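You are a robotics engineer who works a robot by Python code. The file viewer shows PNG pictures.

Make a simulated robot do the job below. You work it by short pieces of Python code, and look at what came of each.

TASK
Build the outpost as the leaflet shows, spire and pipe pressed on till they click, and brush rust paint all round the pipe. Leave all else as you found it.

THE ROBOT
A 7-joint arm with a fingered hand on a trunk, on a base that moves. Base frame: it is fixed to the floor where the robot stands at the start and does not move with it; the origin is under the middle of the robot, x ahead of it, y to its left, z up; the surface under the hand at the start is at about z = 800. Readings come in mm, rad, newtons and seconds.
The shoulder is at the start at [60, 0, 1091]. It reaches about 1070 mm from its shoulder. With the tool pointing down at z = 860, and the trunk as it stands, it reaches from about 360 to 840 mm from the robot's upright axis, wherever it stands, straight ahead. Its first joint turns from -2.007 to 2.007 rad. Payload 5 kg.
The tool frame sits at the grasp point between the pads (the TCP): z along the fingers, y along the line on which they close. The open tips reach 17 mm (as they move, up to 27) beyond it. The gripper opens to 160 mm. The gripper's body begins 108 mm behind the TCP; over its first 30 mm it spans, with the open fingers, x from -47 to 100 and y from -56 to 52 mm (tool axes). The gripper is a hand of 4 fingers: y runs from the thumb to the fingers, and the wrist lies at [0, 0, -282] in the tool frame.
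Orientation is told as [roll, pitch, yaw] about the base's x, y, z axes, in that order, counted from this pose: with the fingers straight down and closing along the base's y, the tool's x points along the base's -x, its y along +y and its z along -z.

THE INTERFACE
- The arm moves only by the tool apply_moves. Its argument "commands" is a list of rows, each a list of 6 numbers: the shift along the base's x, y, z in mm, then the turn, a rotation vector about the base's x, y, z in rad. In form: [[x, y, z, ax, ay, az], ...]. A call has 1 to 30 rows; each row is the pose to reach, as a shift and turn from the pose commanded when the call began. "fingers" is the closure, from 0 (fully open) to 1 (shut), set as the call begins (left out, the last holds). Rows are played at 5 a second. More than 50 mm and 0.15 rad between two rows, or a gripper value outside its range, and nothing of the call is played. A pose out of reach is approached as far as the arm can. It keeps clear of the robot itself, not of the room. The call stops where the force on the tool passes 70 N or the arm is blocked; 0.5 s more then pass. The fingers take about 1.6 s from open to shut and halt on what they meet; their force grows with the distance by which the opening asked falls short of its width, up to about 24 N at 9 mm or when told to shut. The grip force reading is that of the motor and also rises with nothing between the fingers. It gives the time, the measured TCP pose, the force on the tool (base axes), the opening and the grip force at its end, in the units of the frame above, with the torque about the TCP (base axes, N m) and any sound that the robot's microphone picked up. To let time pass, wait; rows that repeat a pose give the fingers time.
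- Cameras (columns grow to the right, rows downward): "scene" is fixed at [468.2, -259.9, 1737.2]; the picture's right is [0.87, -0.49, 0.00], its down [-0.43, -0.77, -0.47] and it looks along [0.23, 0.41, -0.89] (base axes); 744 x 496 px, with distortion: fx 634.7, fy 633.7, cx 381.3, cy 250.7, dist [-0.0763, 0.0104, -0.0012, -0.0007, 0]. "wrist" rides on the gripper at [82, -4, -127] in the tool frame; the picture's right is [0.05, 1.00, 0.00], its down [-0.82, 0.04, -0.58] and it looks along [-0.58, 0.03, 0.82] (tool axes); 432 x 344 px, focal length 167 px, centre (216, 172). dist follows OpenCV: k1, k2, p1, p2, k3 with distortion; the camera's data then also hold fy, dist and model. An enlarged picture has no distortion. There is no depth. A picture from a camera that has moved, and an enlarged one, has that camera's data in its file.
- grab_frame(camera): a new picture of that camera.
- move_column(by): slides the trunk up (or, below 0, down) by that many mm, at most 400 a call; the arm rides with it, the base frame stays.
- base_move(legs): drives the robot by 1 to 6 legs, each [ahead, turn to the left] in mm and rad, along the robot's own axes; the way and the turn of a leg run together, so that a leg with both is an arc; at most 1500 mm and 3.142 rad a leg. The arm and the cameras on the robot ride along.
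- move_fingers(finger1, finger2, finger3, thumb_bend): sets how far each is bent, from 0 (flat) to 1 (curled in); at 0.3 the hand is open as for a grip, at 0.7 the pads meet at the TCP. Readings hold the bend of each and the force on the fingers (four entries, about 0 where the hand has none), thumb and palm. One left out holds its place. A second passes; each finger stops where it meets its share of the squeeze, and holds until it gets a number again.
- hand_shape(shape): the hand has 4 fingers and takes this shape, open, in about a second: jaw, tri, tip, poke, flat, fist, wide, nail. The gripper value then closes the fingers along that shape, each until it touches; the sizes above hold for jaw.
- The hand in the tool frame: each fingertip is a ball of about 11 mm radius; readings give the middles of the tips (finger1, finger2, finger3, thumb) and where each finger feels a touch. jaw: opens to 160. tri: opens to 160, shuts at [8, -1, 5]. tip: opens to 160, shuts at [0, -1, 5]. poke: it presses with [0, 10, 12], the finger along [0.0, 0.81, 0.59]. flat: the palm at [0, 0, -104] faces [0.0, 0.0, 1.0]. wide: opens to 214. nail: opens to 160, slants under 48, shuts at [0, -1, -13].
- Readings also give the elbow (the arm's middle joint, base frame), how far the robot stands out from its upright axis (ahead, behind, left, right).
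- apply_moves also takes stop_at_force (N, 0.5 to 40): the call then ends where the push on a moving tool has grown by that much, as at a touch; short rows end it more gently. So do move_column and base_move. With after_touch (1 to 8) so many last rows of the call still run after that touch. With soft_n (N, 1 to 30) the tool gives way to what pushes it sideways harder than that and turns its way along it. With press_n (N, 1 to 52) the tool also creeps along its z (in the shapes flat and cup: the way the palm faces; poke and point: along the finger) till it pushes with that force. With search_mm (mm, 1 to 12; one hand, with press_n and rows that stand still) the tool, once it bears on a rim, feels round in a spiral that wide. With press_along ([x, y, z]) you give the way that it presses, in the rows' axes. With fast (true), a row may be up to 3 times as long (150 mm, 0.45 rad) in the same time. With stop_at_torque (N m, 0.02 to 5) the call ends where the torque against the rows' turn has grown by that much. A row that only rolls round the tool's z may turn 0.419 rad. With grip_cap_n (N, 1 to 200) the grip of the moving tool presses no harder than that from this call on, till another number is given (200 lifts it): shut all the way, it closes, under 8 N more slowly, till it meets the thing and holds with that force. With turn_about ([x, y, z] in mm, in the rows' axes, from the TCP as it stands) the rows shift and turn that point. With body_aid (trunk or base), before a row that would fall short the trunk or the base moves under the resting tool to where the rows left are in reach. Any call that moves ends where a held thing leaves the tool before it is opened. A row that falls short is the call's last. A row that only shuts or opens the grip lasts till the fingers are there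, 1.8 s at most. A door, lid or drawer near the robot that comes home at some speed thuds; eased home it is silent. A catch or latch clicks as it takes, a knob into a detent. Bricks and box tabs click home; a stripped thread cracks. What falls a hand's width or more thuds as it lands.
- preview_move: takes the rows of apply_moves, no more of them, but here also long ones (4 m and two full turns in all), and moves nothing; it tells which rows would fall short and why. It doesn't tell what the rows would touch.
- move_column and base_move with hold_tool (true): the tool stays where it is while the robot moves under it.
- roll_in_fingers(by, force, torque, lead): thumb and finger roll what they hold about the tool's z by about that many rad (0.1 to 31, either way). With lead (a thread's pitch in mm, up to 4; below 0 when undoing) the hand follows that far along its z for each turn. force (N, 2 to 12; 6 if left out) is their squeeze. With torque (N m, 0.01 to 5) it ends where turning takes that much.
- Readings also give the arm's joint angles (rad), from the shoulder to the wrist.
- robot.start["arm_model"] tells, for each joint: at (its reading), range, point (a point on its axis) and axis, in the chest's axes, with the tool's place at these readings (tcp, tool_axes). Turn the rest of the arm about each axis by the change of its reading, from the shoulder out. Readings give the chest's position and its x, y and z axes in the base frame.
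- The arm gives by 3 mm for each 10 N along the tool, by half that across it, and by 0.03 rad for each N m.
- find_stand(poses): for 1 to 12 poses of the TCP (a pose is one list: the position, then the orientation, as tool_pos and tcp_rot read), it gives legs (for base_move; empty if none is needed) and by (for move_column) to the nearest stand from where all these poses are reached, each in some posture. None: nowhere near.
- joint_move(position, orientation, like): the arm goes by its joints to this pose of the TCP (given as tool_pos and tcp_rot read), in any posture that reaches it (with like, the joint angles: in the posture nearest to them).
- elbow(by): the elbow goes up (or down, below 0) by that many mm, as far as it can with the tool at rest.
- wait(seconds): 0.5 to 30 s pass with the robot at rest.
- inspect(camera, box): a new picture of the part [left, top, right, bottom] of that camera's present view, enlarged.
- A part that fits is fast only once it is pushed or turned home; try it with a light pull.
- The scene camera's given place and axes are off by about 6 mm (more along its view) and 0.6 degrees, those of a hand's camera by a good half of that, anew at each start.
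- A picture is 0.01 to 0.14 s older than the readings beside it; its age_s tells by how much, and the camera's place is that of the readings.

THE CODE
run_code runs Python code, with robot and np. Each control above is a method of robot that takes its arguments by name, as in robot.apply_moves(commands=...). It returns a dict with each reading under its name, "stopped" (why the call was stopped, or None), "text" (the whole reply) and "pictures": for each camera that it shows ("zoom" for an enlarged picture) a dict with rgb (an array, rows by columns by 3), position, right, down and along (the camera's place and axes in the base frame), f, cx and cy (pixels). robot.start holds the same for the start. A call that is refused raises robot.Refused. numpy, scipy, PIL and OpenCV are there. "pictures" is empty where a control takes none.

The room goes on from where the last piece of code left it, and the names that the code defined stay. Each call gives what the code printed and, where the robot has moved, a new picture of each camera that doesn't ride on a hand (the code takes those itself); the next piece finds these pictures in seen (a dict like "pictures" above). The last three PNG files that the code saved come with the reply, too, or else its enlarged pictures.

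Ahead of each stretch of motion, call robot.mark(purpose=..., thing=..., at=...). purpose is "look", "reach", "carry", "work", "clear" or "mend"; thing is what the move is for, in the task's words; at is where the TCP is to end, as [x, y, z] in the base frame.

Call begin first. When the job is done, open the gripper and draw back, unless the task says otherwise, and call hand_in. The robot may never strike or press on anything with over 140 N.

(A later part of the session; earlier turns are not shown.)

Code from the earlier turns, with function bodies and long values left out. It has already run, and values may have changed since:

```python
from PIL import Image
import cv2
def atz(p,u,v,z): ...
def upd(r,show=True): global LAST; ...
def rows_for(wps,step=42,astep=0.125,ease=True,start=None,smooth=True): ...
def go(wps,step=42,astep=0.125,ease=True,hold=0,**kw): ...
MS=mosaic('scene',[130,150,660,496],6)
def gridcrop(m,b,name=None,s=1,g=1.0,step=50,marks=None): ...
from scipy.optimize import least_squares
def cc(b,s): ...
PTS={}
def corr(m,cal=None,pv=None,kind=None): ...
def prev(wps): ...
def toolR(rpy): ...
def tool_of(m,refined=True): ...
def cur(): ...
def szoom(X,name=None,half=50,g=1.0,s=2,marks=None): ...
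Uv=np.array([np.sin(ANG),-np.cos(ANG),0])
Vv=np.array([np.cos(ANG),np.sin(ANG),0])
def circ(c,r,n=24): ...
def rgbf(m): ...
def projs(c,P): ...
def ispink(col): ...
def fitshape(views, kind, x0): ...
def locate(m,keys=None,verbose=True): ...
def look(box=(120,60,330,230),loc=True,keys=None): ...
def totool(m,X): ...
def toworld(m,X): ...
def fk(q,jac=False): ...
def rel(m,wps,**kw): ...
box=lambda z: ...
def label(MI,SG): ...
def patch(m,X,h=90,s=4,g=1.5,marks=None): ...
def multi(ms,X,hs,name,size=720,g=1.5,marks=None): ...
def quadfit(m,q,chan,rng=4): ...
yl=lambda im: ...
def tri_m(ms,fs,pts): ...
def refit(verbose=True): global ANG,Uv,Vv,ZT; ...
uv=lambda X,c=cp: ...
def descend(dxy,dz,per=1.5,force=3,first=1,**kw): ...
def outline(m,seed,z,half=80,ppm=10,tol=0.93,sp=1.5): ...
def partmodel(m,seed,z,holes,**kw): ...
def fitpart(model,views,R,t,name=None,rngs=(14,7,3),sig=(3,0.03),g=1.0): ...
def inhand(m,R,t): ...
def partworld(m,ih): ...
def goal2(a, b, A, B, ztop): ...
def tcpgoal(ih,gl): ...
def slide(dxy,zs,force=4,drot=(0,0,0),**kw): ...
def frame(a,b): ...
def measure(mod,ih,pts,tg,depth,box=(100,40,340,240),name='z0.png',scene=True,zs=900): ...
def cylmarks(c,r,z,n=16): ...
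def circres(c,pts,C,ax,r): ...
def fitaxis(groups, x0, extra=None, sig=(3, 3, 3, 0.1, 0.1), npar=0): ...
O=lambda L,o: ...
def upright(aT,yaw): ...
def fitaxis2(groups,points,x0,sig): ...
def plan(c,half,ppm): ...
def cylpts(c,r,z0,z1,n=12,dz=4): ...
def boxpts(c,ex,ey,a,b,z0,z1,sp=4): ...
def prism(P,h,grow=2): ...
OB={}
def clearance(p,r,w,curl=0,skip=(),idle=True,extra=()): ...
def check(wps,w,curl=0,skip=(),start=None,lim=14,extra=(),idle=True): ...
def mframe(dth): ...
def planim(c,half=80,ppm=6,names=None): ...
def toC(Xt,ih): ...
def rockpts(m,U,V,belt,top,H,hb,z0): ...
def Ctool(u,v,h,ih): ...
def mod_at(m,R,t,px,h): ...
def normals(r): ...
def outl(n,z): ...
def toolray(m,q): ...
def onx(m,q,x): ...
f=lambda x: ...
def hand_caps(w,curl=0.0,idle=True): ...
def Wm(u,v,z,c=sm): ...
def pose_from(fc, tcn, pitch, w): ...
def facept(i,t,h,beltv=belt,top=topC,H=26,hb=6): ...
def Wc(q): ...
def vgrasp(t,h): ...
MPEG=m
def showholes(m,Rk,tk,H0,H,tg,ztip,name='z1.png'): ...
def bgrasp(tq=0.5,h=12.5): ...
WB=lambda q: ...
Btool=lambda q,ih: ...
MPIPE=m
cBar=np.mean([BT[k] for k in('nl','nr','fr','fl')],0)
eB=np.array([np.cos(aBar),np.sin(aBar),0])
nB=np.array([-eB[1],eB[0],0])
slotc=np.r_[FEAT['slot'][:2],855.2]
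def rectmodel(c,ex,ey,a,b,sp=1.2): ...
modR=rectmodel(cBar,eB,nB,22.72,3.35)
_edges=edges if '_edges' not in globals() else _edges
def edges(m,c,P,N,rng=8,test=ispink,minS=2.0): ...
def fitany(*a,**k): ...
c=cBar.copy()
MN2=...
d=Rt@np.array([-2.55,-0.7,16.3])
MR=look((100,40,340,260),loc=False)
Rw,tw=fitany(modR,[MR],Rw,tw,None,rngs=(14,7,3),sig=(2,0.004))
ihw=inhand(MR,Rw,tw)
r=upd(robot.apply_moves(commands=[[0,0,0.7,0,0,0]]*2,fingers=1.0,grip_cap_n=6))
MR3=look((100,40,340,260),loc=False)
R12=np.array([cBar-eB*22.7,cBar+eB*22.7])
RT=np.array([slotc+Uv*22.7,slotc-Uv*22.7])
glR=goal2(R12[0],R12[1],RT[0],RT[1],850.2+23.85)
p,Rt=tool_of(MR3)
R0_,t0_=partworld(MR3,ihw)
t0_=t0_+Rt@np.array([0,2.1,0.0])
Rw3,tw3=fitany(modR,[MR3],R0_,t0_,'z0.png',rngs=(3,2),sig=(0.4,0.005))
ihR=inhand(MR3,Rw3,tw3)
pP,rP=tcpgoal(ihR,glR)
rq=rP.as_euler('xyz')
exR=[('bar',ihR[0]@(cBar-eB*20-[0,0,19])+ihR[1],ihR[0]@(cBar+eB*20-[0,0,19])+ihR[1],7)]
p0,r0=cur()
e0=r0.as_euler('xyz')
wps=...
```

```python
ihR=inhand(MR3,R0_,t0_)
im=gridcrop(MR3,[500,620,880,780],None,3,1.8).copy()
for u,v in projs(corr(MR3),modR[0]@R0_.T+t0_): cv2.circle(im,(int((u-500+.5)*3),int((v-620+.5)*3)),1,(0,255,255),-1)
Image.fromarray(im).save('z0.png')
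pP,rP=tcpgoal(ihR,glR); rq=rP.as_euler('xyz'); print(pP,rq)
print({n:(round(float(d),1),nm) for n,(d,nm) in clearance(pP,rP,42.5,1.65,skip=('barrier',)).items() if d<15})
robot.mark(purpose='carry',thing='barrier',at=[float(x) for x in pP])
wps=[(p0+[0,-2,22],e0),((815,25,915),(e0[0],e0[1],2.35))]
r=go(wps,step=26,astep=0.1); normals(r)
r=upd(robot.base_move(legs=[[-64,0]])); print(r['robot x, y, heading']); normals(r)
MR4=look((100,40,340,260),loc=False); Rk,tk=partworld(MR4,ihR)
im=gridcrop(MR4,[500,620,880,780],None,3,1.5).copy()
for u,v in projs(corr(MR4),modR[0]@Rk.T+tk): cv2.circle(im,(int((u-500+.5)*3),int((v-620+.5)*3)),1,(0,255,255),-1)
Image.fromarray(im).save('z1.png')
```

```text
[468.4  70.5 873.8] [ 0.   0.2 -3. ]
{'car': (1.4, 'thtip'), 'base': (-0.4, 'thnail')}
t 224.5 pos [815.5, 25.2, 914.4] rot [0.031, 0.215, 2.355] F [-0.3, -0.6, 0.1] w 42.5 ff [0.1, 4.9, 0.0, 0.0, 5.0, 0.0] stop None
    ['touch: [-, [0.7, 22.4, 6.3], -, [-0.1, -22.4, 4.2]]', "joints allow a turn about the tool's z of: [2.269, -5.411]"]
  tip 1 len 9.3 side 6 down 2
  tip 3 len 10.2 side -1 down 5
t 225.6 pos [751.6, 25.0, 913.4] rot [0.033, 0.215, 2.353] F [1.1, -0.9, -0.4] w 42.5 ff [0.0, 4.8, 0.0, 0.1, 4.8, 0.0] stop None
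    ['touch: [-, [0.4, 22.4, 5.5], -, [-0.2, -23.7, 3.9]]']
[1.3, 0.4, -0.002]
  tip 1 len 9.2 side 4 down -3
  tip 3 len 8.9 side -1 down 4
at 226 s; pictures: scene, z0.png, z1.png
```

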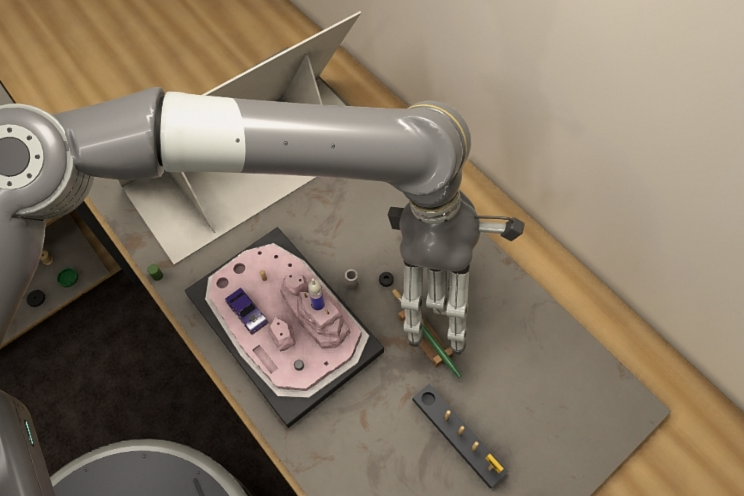

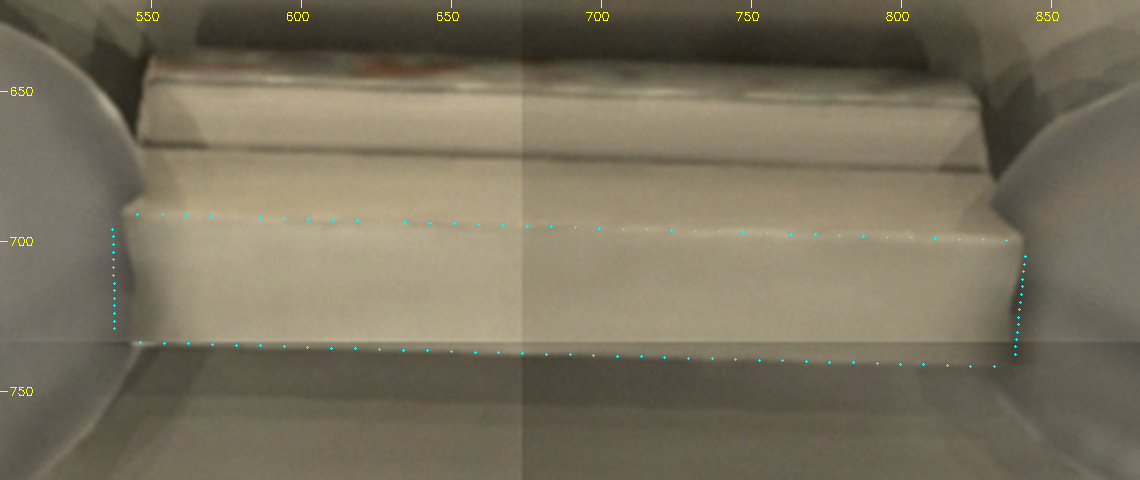

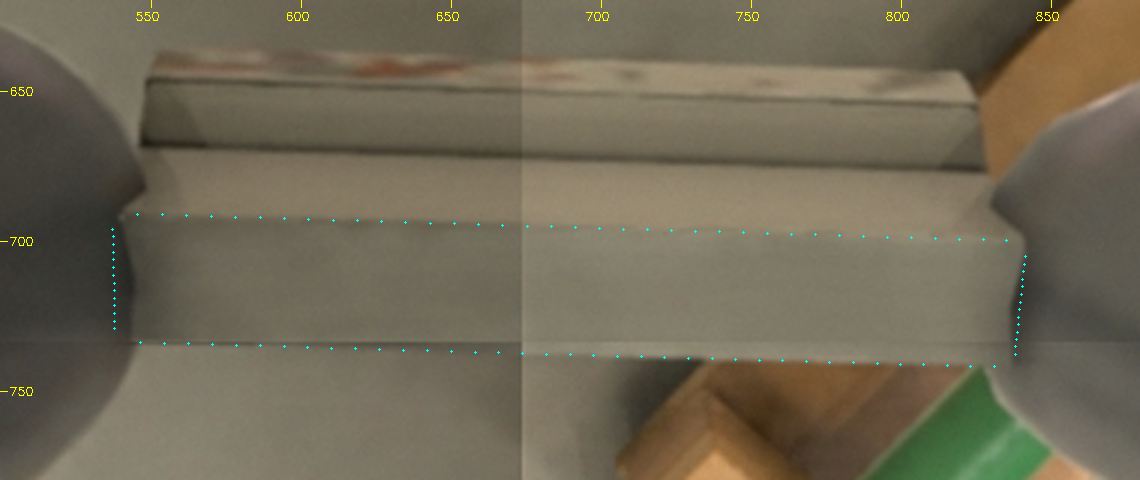

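```python
def barpts(R,t): return np.array([cBar+eB*a*22.72+nB*b*w_+[0,0,h-23.85] for a in(1,-1) for b in(1,-1) for w_,h in((3.35,23.85),(3.35,12.2),(5.85,6.8),(5.85,0))])@R.T+t
p0,r0=cur(); e0=r0.as_euler('xyz')
wps=[((660,-45,925),(e0[0],e0[1],2.75)),((520,-35,925),(rq[0],rq[1],3.2)),((468,20,912),rq),(pP+[-2,-6,20],rq),(pP+[0,0,10],rq)]
exR=[('bar',ihR[0]@(cBar-eB*20-[0,0,19])+ihR[1],ihR[0]@(cBar+eB*20-[0,0,19])+ihR[1],7)]
check(wps,42.5,1.65,skip=('barrier',),extra=exR,lim=25); t_=prev(wps+[(pP,rq)]); print(t_)
if t_.startswith('every'):
    r=go(wps,step=32,astep=0.1,hold=1)
    m=look((100,40,340,240)); S=szoom(slotc+[0,0,12],None,22); Rk,tk=partworld(m,ihR)
    print(R12@Rk.T+tk-RT,'tilt',Rk[:2,2]*1000)
    Image.fromarray(gridcrop(m,[480,540,900,820],None,3,1.1,marks=projs(corr(m),barpts(Rk,tk)))).save('z0.png')
    gridcrop(S,[0,0,9999,9999],'z1.png',3.5,1.2,marks=projs(corr(S),barpts(Rk,tk)));
```

```text
clear: {'base': (3.0, 'bar', [468, 71, 884]), 'car': (8.3, 'thtip', [468, 71, 884]), 'rockC': (16.0, 'bar', [468, 71, 884]), 'peg': (19.6, 'f2tip', [468, 71, 884]), 'plinth': (21.9, 'bar', [468, 71, 884])}
every row is in reach
t 228.8 pos [471.2, 70.8, 885.0] rot [0.019, 0.211, -2.961] F [-0.4, -0.6, 0.3] w 42.5 ff [0.0, 4.9, 0.0, 0.1, 4.9, 0.0] stop None
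    ['touch: [-, [0.3, 22.7, 5.8], -, [0.4, -22.8, 4.0]]', "joints allow a turn about the tool's z of: [3.316, -5.236]"]
locate n 53 med 0.6 pv [-0.2 -0.2 -0.2] [-1.1  0.2 -1.7]
[[ 1.7 -0.8 29.9]
 [ 1.7 -0.7 30. ]] tilt [ 5.7 -1.2]
at 229 s; pictures: scene, z0.png, z1.png
```

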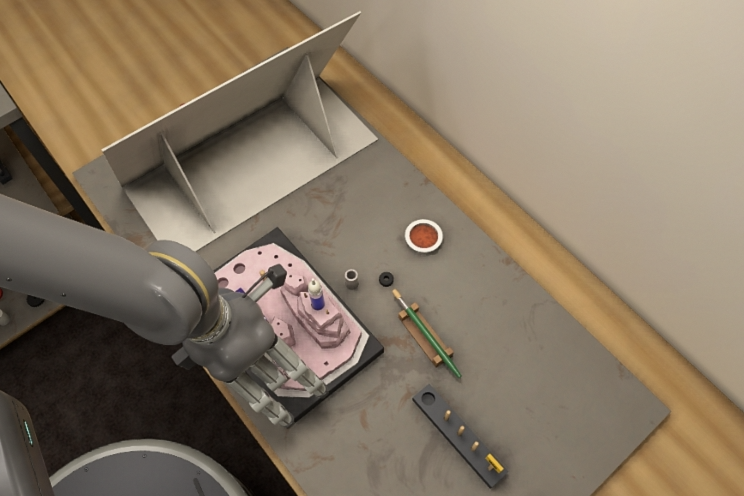

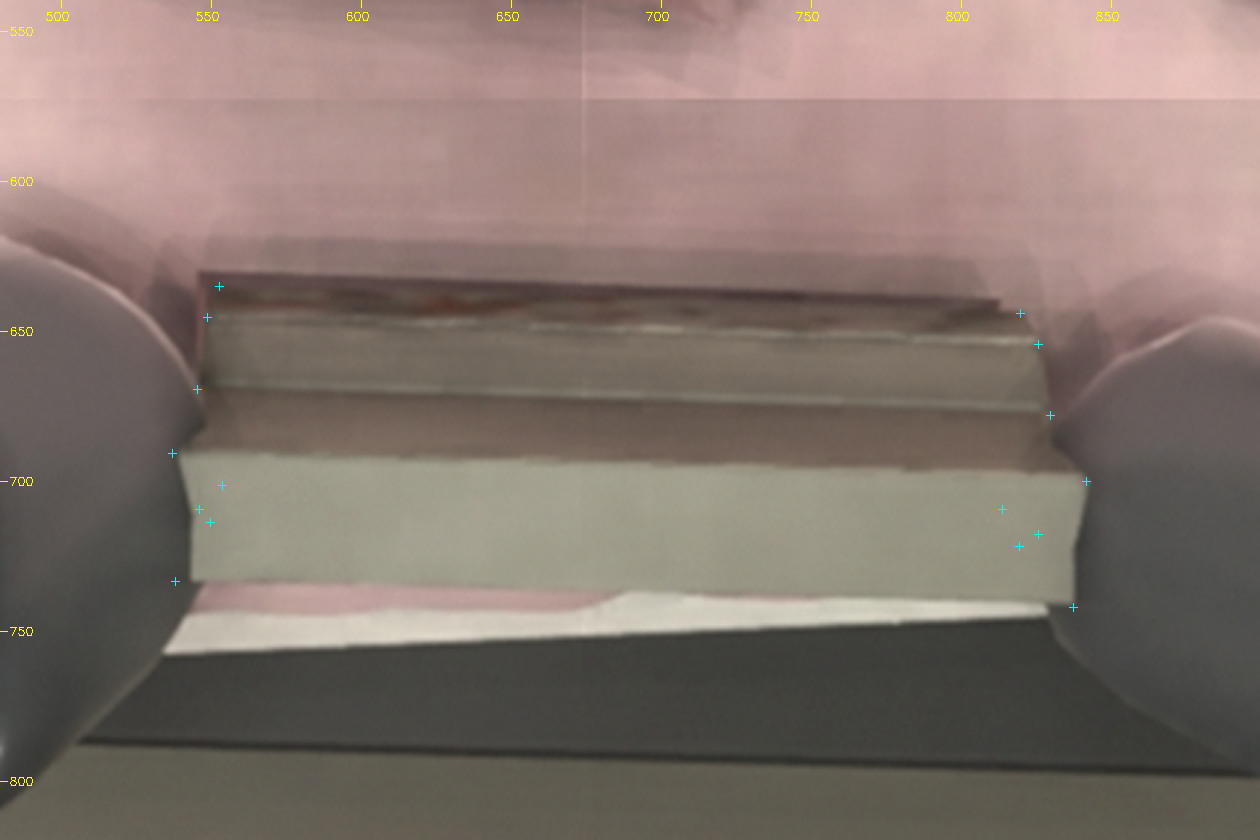

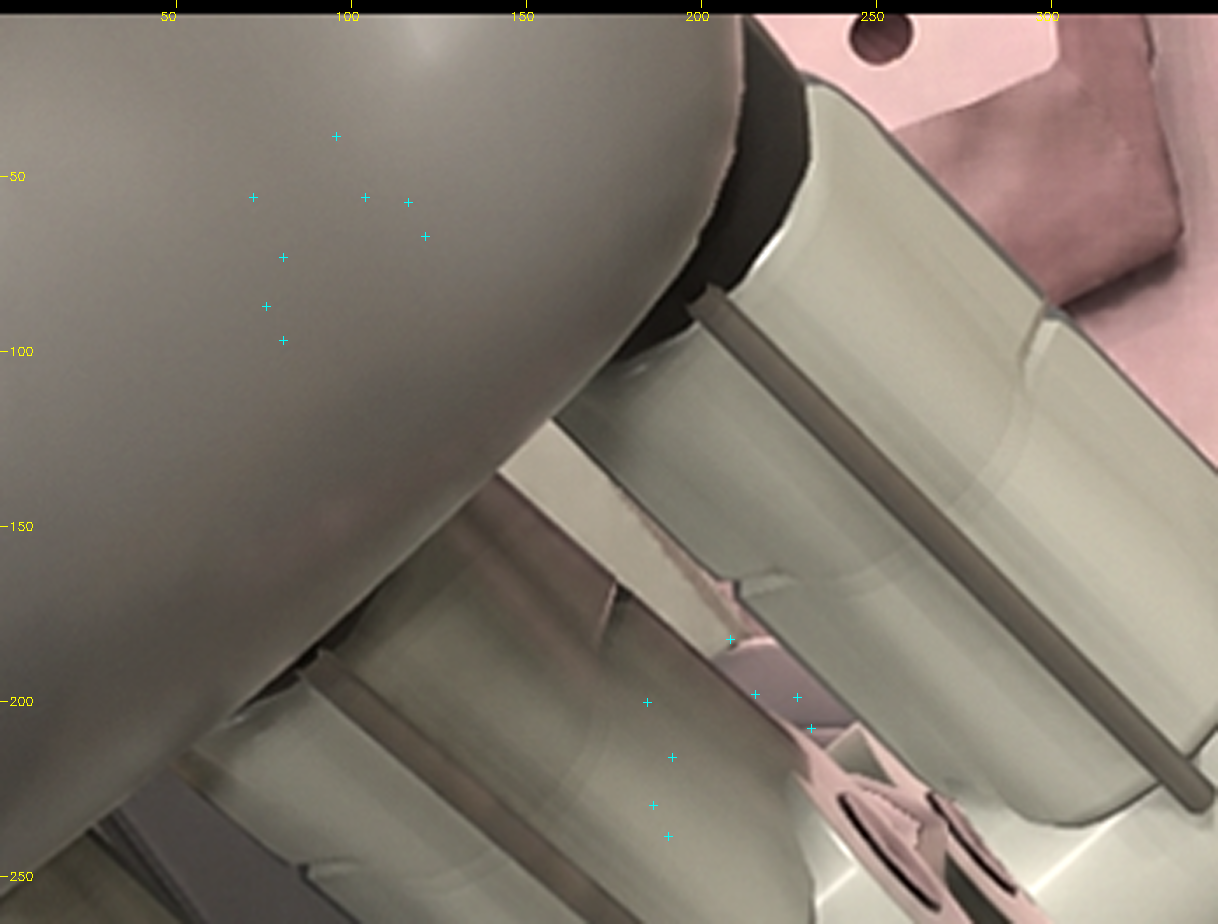

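```python
SLC=np.array([slotc+Vv*6.53-Uv*23.45,slotc+Vv*6.53+Uv*23.45]); print(projs(corr(m),SLC))
o=cc([480,540],3); seen_=np.array([atz(corr(m),*o(198,271),855.2),atz(corr(m),*o(1000,299),855.2)]); off=(seen_-SLC).mean(0); print('slot seen offset',seen_-SLC)
e_=(R12@Rk.T+tk-RT).mean(0)[:2]-off[:2]; print(e_)
r=upd(robot.apply_moves(commands=[[-e_[0]*0.7,-e_[1]*0.7,-z,0,0,0] for z in(2,4,4)]))
m=look((100,40,340,240)); Rk,tk=partworld(m,ihR)
print(R12@Rk.T+tk-RT,'tilt',Rk[:2,2]*1000)
Image.fromarray(gridcrop(m,[480,560,900,760],None,3.4,1.1,marks=np.vstack([projs(corr(m),barpts(Rk,tk)),projs(corr(m),SLC)]))).save('z0.png'); print(projs(corr(m),SLC))
```

```text
[[546.2 630.3]
 [812.9 639. ]]
slot seen offset [[ 0.   0.1  0. ]
 [-0.1 -0.   0. ]]
[ 1.7 -0.8]
t 229.5 pos [467.7, 71.7, 879.5] rot [0.018, 0.21, -2.961] F [0.0, 0.1, -0.3] w 42.5 ff [0.0, 5.0, 0.0, 0.0, 5.0, 0.1] stop None
    ['touch: [-, [0.1, 22.7, 5.9], -, [0.1, -23.1, 3.7]]', "joints allow a turn about the tool's z of: [3.316, -5.236]"]
locate n 53 med 0.51 pv [-0.  -0.2  0.3] [-1.1 -0.1 -0.8]
[[-1.3 -0.6 25.9]
 [-1.3 -0.6 26. ]] tilt [ 5.6 -1.9]
[[547.8 619.2]
 [821.9 628.8]]
at 230 s; pictures: scene, z0.png
```

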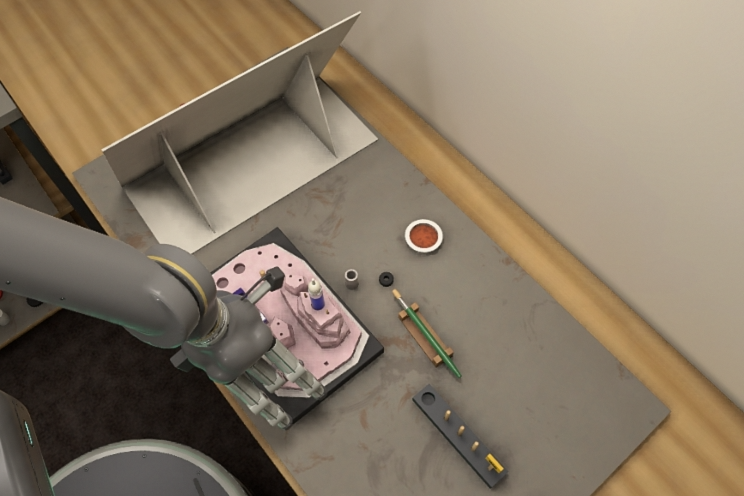

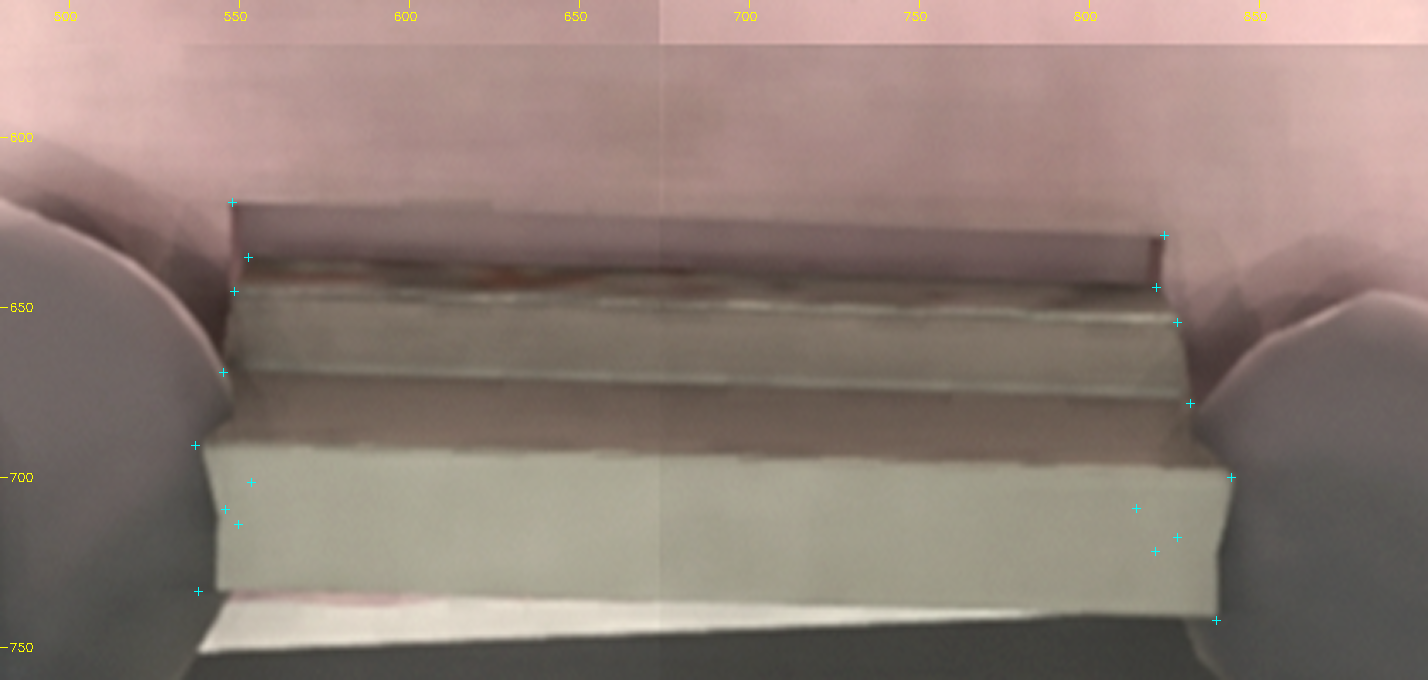

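```python
r=upd(robot.apply_moves(commands=[[0.8,0.45,-1.0,0,0,-0.004]]*2))
m=look((100,40,340,240)); Rk,tk=partworld(m,ihR)
print(R12@Rk.T+tk-RT,'tilt',Rk[:2,2]*1000)
Image.fromarray(gridcrop(m,[480,560,900,760],None,3.4,1.1,marks=np.vstack([projs(corr(m),barpts(Rk,tk)),projs(corr(m),SLC)]))).save('z0.png')
```

```text
t 230.4 pos [468.3, 72.3, 878.7] rot [0.024, 0.214, -2.962] F [-0.2, 0.5, 0.5] w 42.5 ff [0.1, 4.8, 0.1, 0.0, 4.8, 0.1] stop None
    ['touch: [-, [0.4, 23.3, 5.9], -, [0.4, -23.2, 4.0]]', "joints allow a turn about the tool's z of: [3.316, -5.236]"]
locate n 52 med 0.55 pv [ 0.8 -0.4 -0. ] [-1.  -1.5 -0.4]
[[-0.6 -0.1 24.8]
 [-0.4 -0.  24.7]] tilt [-0.4  1.9]
at 230 s; pictures: scene, z0.png
```

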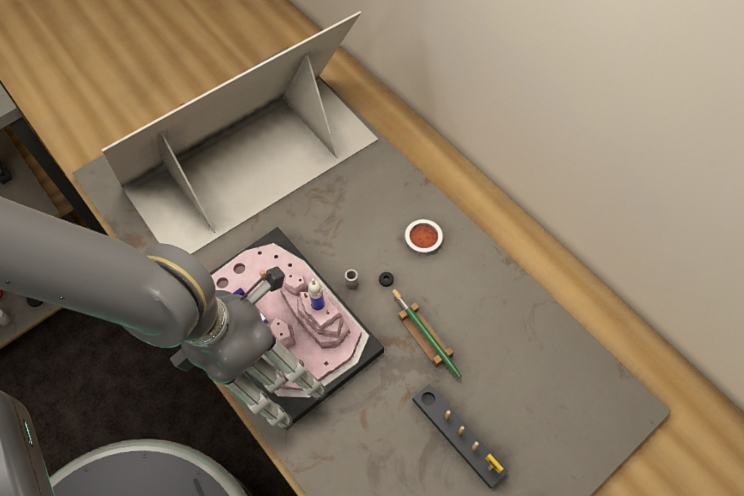

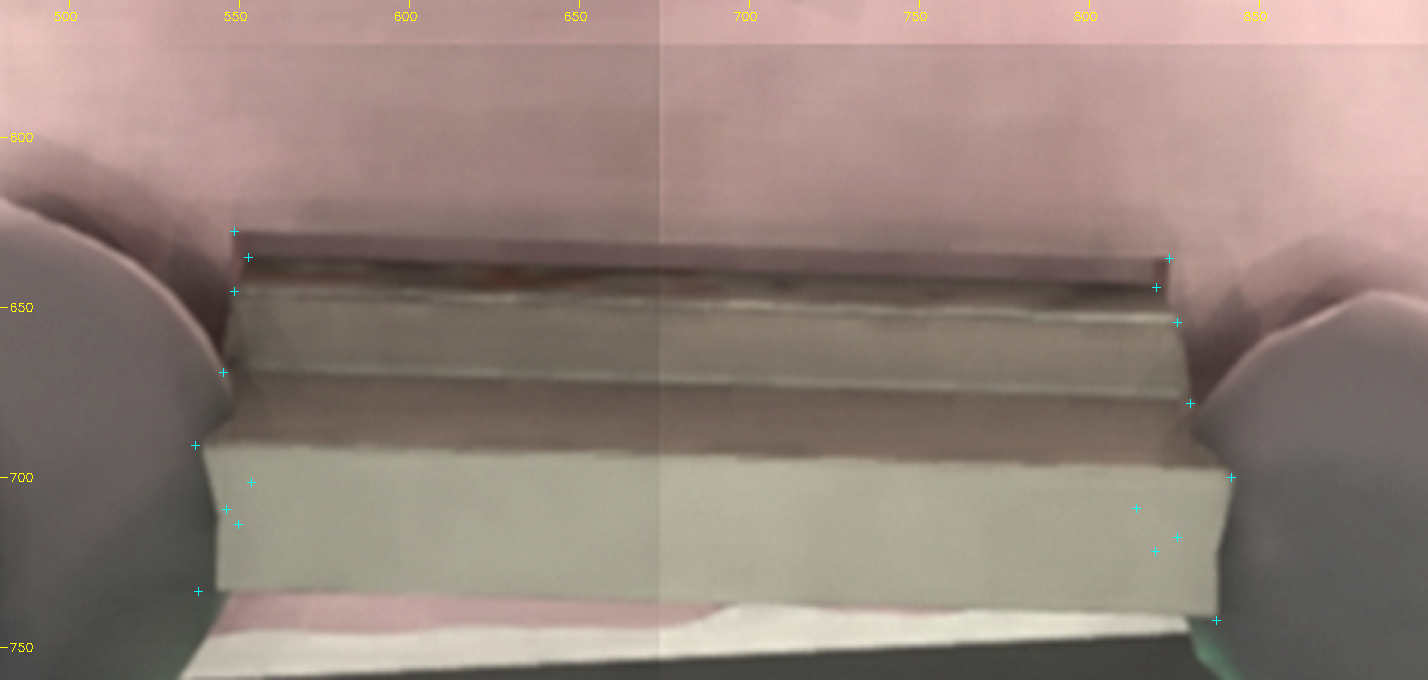

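```python
r=slide((0.3,0.05),[0.7,1.4,2.2,3.2,4.2,5.2,5.9,5.9],force=2)
m=look((100,40,340,240)); Rk,tk=partworld(m,ihR)
print(R12@Rk.T+tk-RT,'tilt',Rk[:2,2]*1000)
Image.fromarray(gridcrop(m,[400,540,900,800],None,2.8,1.1,marks=np.vstack([projs(corr(m),barpts(Rk,tk)),projs(corr(m),SLC)]))).save('z0.png')
```

```text
t 232.3 pos [468.8, 71.4, 874.9] rot [0.019, 0.214, -2.967] F [-0.4, 0.1, 0.6] w 42.0 ff [0.1, 5.1, 0.0, 0.0, 6.1, 0.1] stop stopped in row 7: the force on the tool changed by as much as was asked; the commanded pose now lies on the row's line, as far along as the tool got
    ['touch: [-, [-0.5, 22.3, 6.0], -, [-0.6, -24.2, 7.2]]', "joints allow a turn about the tool's z of: [3.316, -5.236]", "stopped in row 7: the force on the tool changed by as much as was asked; the commanded pose now lies on the row's line, as far along as the tool got"]
locate n 53 med 0.72 pv [-0.5 -0.5  0.3] [-0.7  0.7 -2. ]
[[-0.6  0.1 20.7]
 [-0.3  0.2 20.7]] tilt [2.3 0.5]
at 232 s; pictures: scene, z0.png
```

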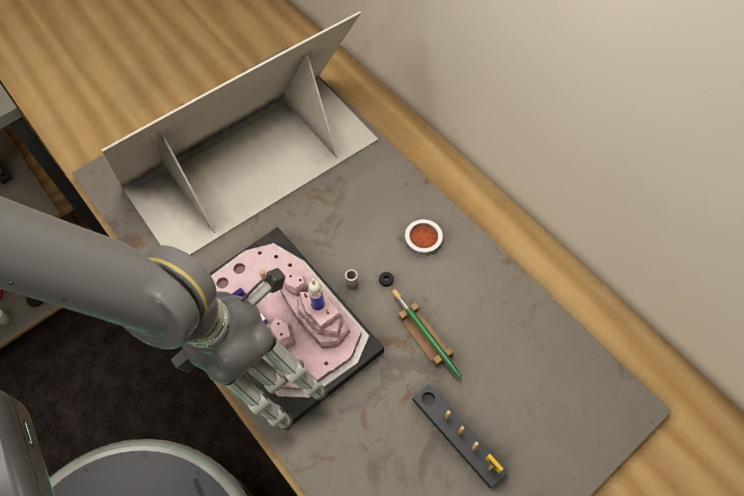

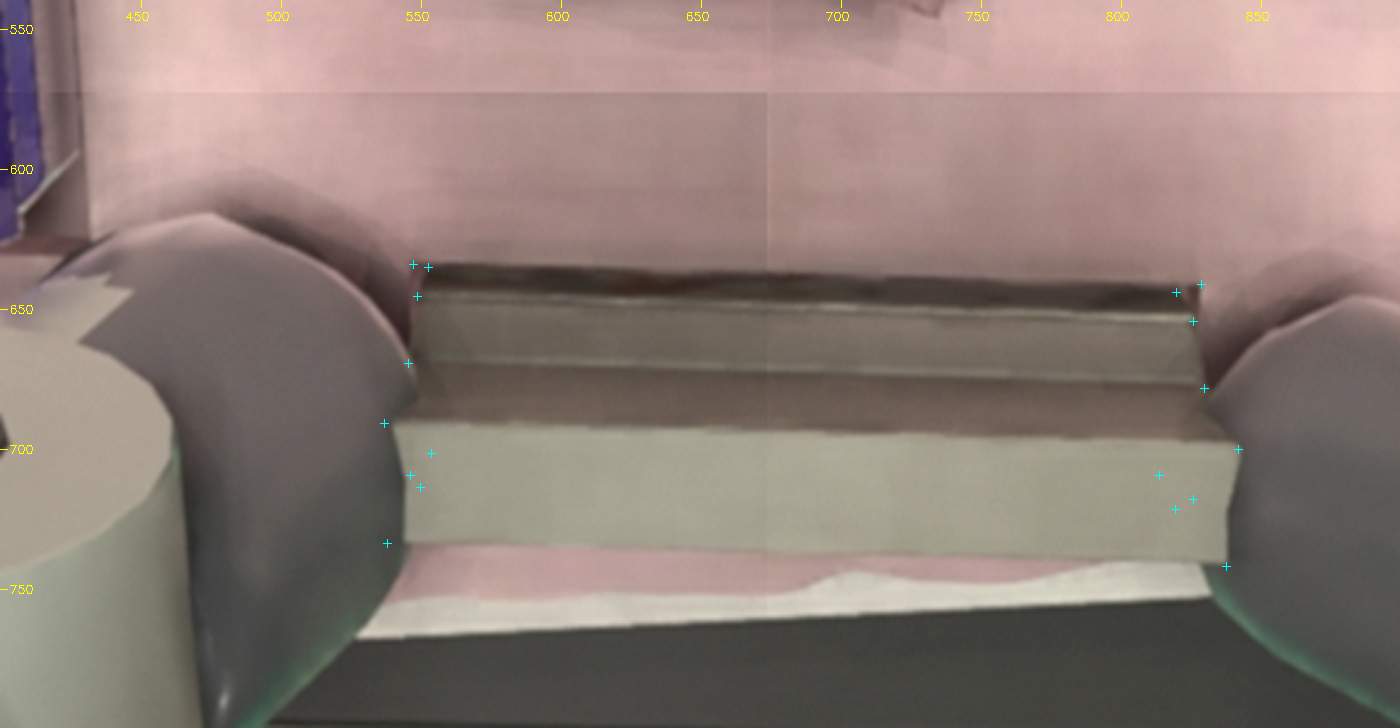

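```python
robot.mark(purpose='clear',thing='barrier',at=[469,70,881])
r=upd(robot.apply_moves(commands=[[0,-0.2,0.4,0,0,0],[0,-0.3,0.8,0,0,0],[0,-0.4,3,0,0,0]],fingers=1-50/160))
m=look((100,40,340,240)); Rk,tk=glR
Image.fromarray(gridcrop(m,[400,540,900,800],None,2.8,1.1,marks=np.vstack([projs(corr(m),barpts(Rk,tk)),projs(corr(m),SLC)]))).save('z0.png')
```

```text
t 234.0 pos [467.7, 72.1, 877.3] rot [0.023, 0.216, -2.963] F [-0.3, -0.1, 0.5] w 50.8 ff [0.1, 0.1, 0.0, 0.0, 0.0, 0.1] stop None
    ["joints allow a turn about the tool's z of: [3.316, -5.236]"]
locate n 53 med 0.53 pv [-0.2 -0.4 -0.6] [-1.1 -0.2 -3. ]
at 234 s; pictures: scene, z0.png
```

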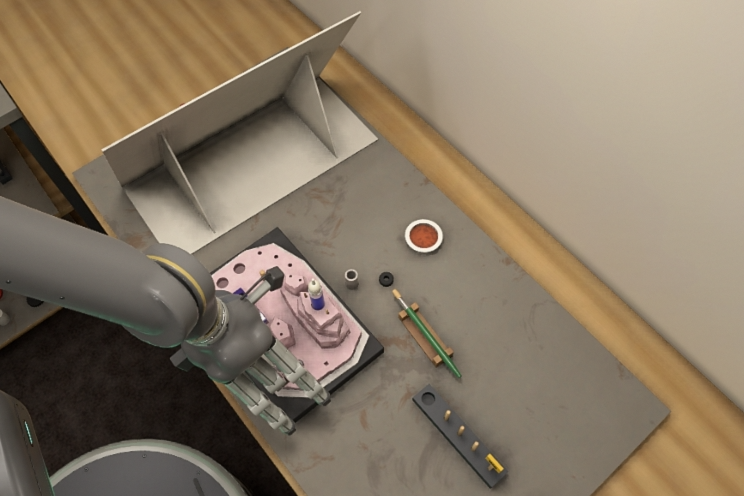

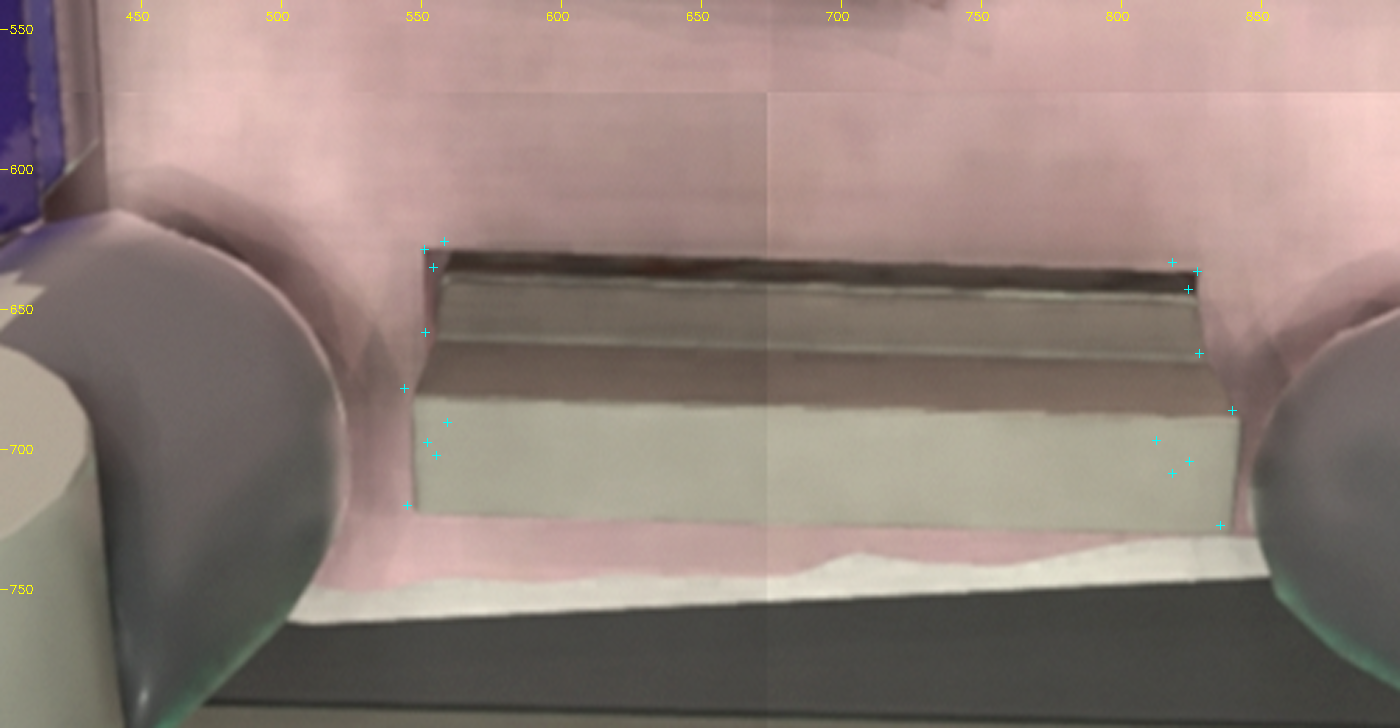

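```python
OB['barrier']=np.vstack([boxpts(slotc,Uv,Vv,22.7,3.35,857,874.1),boxpts(slotc,Uv,Vv,22.7,5.85,855,857)])
SP=szoom(PTS['pipe']-[0,0,15],None,18)
fs=multi([SP,MPIPE],PTS['pipe']-[0,0,15],[95,105],'z0.png',size=760,g=1.1)
fs2=multi([MPEG,MPIPE,MS,m],PTS['Pt']-[0,0,3],[60,70,50,90],'z1.png',size=640,g=1.1)
```

```text
at 234 s; pictures: z0.png, z1.png
```

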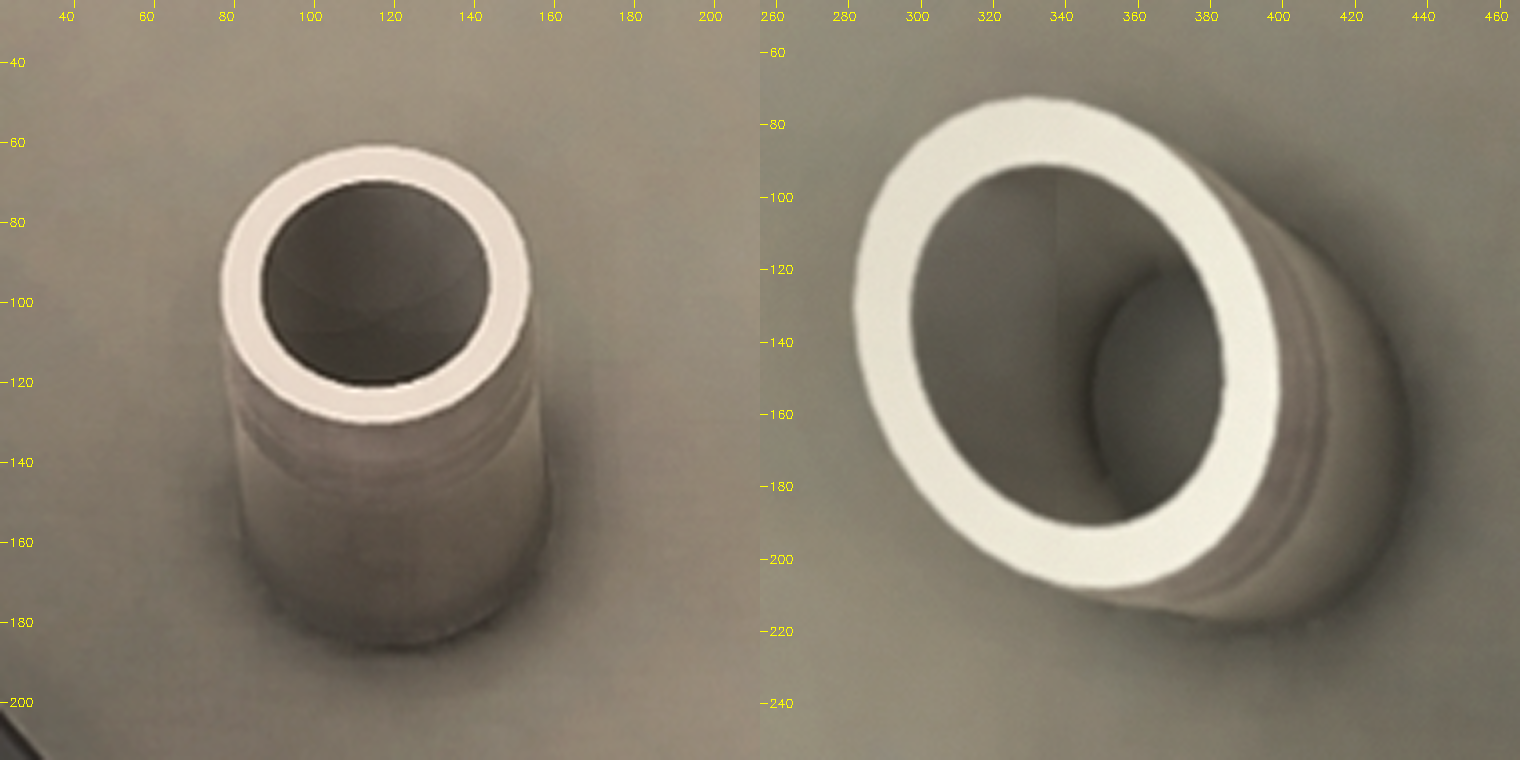

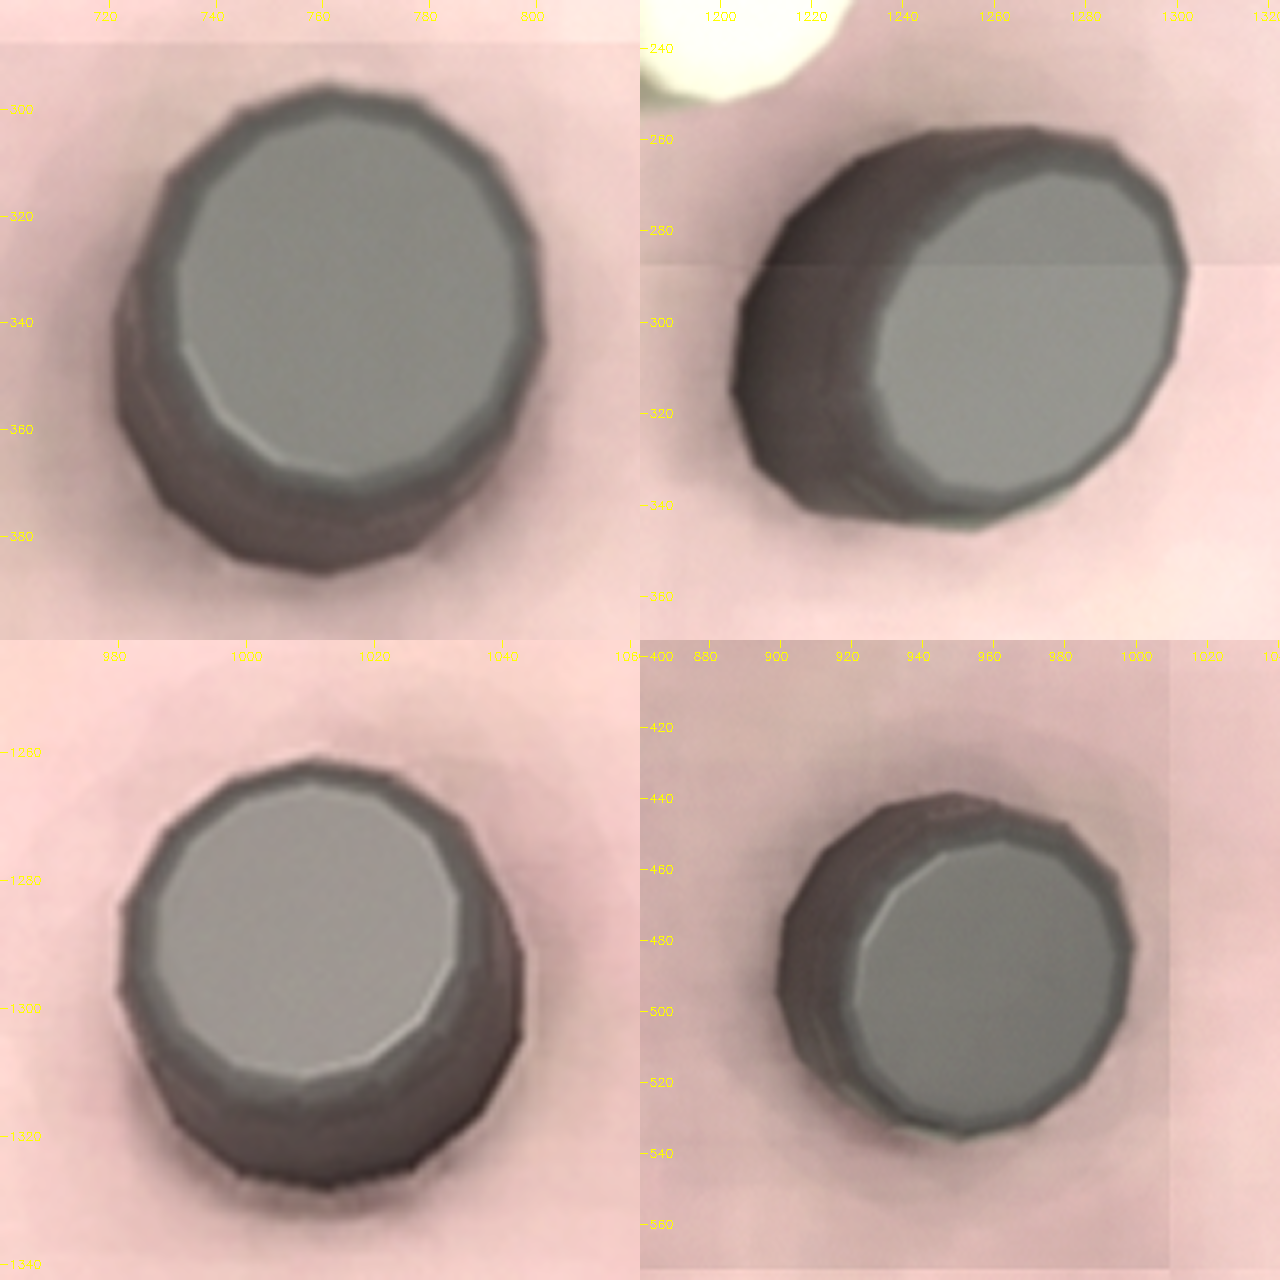

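```python
def fitcirc(views,c0,r0,sgn=1,rngs=(6,3,2),zfix=None,minS=0.8):
    # sgn=+1: brighter outside; -1: brighter inside
    x=np.r_[c0,r0].astype(float)
    for rng in rngs:
        P,N=circ(x[:3],x[3],48); E=[]
        for v in views:
            e,n,ok=_edges(v,corr(v),P,N*sgn,rng,None,minS); E.append((corr(v),e[ok]))
        f=lambda x:np.concatenate([circres(c,e,x[:3],np.array([0,0,1.]),x[3])/0.1 for c,e in E]+[[(x[2]-(c0[2] if zfix is None else zfix))/(5 if zfix is None else 0.01)]])
        s=least_squares(f,x,loss='soft_l1'); x=s.x
    print('circle',np.round(x,2).tolist(),'n',[len(e) for c,e in E],'med %.2f'%(0.1*np.median(np.abs(s.fun)))); return x
pg=fitcirc([MPEG,MPIPE,MS,m],[508.5,37,864],6.0,-1)
for v in(MPEG,MPIPE,MS,m): fitcirc([v],pg[:3],pg[3],-1,zfix=pg[2])
po=fitcirc([SP,MPIPE],PTS['pipe'],10,-1); pi_=fitcirc([SP,MPIPE],po[:3],7.5,1)
for v,f_,pts in((MPEG,fs2[0],[(113,400),(160,500),(237,558),(325,575),(415,548)]),(MS,fs2[2],[(240,1175),(330,1191),(417,1168),(487,1110),(524,1030)])):
    print([round(float(np.linalg.norm(atz(corr(v),*f_(*q),855.2)[:2]-pg[:2])),2) for q in pts])
for q in[(330,82),(420,97),(492,152),(540,245),(548,340),(165,178),(237,110)]: print([round(float(np.linalg.norm(atz(corr(MPEG),*fs2[0](*q),z)[:2]-pg[:2])),2) for z in(pg[2]-1,pg[2]-1.5,pg[2]-2)],end=' ')
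```

```text
circle [508.39, 37.41, 863.95, 5.63] n [48, 48, 48, 48] med 0.04
circle [508.38, 37.43, 863.95, 5.66] n [48] med 0.04
circle [508.38, 37.38, 863.95, 5.6] n [48] med 0.04
circle [508.44, 37.4, 863.95, 5.6] n [48] med 0.01
circle [508.37, 37.44, 863.95, 5.65] n [48] med 0.04
circle [643.44, 132.82, 847.1, 9.98] n [48, 48] med 0.07
circle [643.46, 132.83, 847.13, 7.4] n [48, 48] med 0.05
[7.18, 7.1, 7.05, 7.08, 7.15]
[7.16, 7.12, 7.16, 7.22, 7.26]
[6.99, 7.13, 7.26] [7.04, 7.2, 7.35] [7.01, 7.15, 7.3] [6.99, 7.11, 7.22] [7.1, 7.17, 7.23] [7.14, 7.18, 7.21] [7.04, 7.13, 7.22]
at 234 s; pictures: none, as the robot has not moved
```

```python
pipe0=np.r_[po[:2],813.3]; peg=np.r_[pg[:2],855.2]
def cylpose(c,h,yaw,w,pitch=0,roll=None):
    roll=2/(w+21.3) if roll is None else roll; rp=(roll,pitch,yaw)
    return np.r_[c[:2],c[2]+h]-toolR(rp)@np.array([0,-1.0,5]),rp
def scan(c,h,ws,skip,pitch=0,yaws=np.arange(-4.8,1.5,0.3)):
    for yaw in yaws:
        p,rp=cylpose(c,h,yaw,ws[0][0],pitch); cl={}
        for w,cu in ws:
            for n,v in clearance(p,rp,w,cu,skip=skip).items():
                if n not in cl or v[0]<cl[n][0]: cl[n]=v
        print('%.1f'%yaw,[(n,round(float(v[0]),1),v[1]) for n,v in sorted(cl.items(),key=lambda kv:kv[1][0])[:3]])
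print('pick'); scan(pipe0,27,[(17,1.65),(36,0)],('pipe',))
print('place'); scan(peg,27,[(17,1.65),(28,0)],('peg','pipe'))
```

```text
pick
-4.8 [('rockA', -12.9, 'idlem30'), ('rockD', -12.8, 'idlem30'), ('slab', -12.2, 'idlem30')]
-4.5 [('rockA', -13.2, 'idlep30'), ('rockB', -12.9, 'idlem-30'), ('rockD', -12.7, 'idlem30')]
-4.2 [('rockA', -12.8, 'idlem-30'), ('rockD', -12.2, 'idlem-30'), ('slab', -10.8, 'idle30')]
-3.9 [('rockA', -13.0, 'idlep-30'), ('rockD', -12.5, 'idlem-30'), ('slab', -10.8, 'idle-30')]
-3.6 [('rockA', -12.8, 'idlep-30'), ('rockD', -12.3, 'idlem-30'), ('slab', -12.0, 'idlem-30')]
-3.3 [('base', -9.3, 'idle-30'), ('slab', -7.2, 'idlem-30'), ('plinth', -2.6, 'idle-30')]
-3.0 [('base', -8.4, 'idle-30'), ('plinth', -3.0, 'idle-30'), ('brush', -2.7, 'idle30')]
-2.7 [('brush', -0.5, 'idle30'), ('base', 13.5, 'thmid'), ('plinth', 15.2, 'thtip')]
-2.4 [('brush', -3.1, 'idle-30'), ('base', 2.6, 'thmid'), ('plinth', 7.2, 'thtip')]
-2.1 [('base', -5.6, 'thmid'), ('brush', -0.1, 'idle-30'), ('plinth', 0.8, 'thtip')]
-1.8 [('base', -10.1, 'thtip'), ('rockB', -5.9, 'thprox'), ('plinth', -3.7, 'thtip')]
-1.5 [('base', -10.5, 'thtip'), ('rockD', -8.7, 'thprox'), ('plinth', -5.3, 'thtip')]
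-1.2 [('rockD', -14.7, 'thprox'), ('base', -10.6, 'thtip'), ('rockA', -8.2, 'thprox')]
-0.9 [('rockA', -10.3, 'thprox'), ('rockD', -9.9, 'thprox'), ('base', -9.1, 'thtip')]
-0.6 [('base', -4.1, 'thmid'), ('plinth', 2.2, 'thtip'), ('rockD', 2.7, 'thprox')]
-0.3 [('tower', 0.9, 'body'), ('base', 5.0, 'thmid'), ('plinth', 9.0, 'thtip')]
-0.0 [('tower', 9.4, 'cam'), ('plinth', 13.6, 'idle30'), ('base', 13.8, 'idle30')]
0.3 [('base', -9.4, 'idle30'), ('plinth', -2.9, 'idle30'), ('tower', 0.0, 'cam')]
0.6 [('base', -8.7, 'idle30'), ('plinth', -2.9, 'idle30'), ('tower', 0.0, 'cam')]
0.9 [('slab', -11.8, 'idlem30'), ('tpost', -9.6, 'idle30'), ('base', -9.4, 'idle30')]
1.2 [('slab', -12.6, 'idlem30'), ('rockB', -12.4, 'idlem30'), ('base', -9.3, 'idle30')]
place
-4.8 [('tower', 1.9, 'body'), ('barrier', 3.7, 'f2tip'), ('rockA', 8.9, 'thmid')]
-4.5 [('rockA', -3.6, 'thmid'), ('rockD', 3.4, 'thmid'), ('dowels', 5.5, 'thprox')]
-4.2 [('tower', -6.4, 'thprox'), ('rockA', -5.9, 'thmid'), ('rockD', -0.5, 'thmid')]
-3.9 [('tower', -7.4, 'thprox'), ('rockA', -0.7, 'thmid'), ('rockD', 3.2, 'thmid')]
-3.6 [('rockC', 2.1, 'thtip'), ('rockA', 6.4, 'thmid'), ('tower', 7.0, 'thprox')]
-3.3 [('rockC', -0.7, 'thtip'), ('tower', 0.0, 'body'), ('base', 11.6, 'thnail')]
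-3.0 [('rockC', -0.5, 'thtip'), ('base', 11.7, 'thnail'), ('tower', 12.0, 'cam')]
-2.7 [('rockC', 2.0, 'thtip'), ('tower', 5.8, 'cam'), ('barrier', 11.0, 'thtip')]
-2.4 [('barrier', 4.6, 'thtip'), ('rockC', 6.5, 'thtip'), ('tower', 7.0, 'cam')]
-2.1 [('barrier', -0.3, 'thtip'), ('base', 11.7, 'thnail'), ('rockC', 12.5, 'thtip')]
-1.8 [('barrier', -0.7, 'thtip'), ('rockA', 7.9, 'idlem30'), ('tower', 9.5, 'idlep30')]
-1.5 [('tower', -8.6, 'idlep30'), ('rockA', -3.9, 'idlem30'), ('rockD', 0.1, 'idle30')]
-1.2 [('tower', -12.7, 'idlep30'), ('rockA', -11.8, 'idlem30'), ('rockD', -9.1, 'idle30')]
-0.9 [('rockA', -9.4, 'idlem30'), ('rockD', -8.5, 'idle30'), ('dowels', -6.3, 'idlem30')]
-0.6 [('tower', -12.9, 'idlep-30'), ('rockA', -12.2, 'idlem-30'), ('rockD', -8.8, 'idle-30')]
-0.3 [('dowels', -9.7, 'idlem-30'), ('tower', -9.6, 'idlep-30'), ('rockA', -9.5, 'idlem-30')]
-0.0 [('rockB', -3.1, 'idle-30'), ('slab', -0.1, 'idle-30'), ('rockC', 0.6, 'f2tip')]
0.3 [('rockC', 1.9, 'f2tip'), ('base', 11.7, 'thnail'), ('car', 14.0, 'idle-30')]
0.6 [('rockC', 6.4, 'f2tip'), ('car', 7.8, 'idle-30'), ('barrier', 9.7, 'f2tip')]
0.9 [('barrier', 4.3, 'f2tip'), ('base', 11.7, 'thnail'), ('rockC', 11.7, 'f2tip')]
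1.2 [('barrier', 1.5, 'f2tip'), ('base', 11.7, 'thnail'), ('tower', 15.6, 'body')]
at 234 s; pictures: none, as the robot has not moved
```

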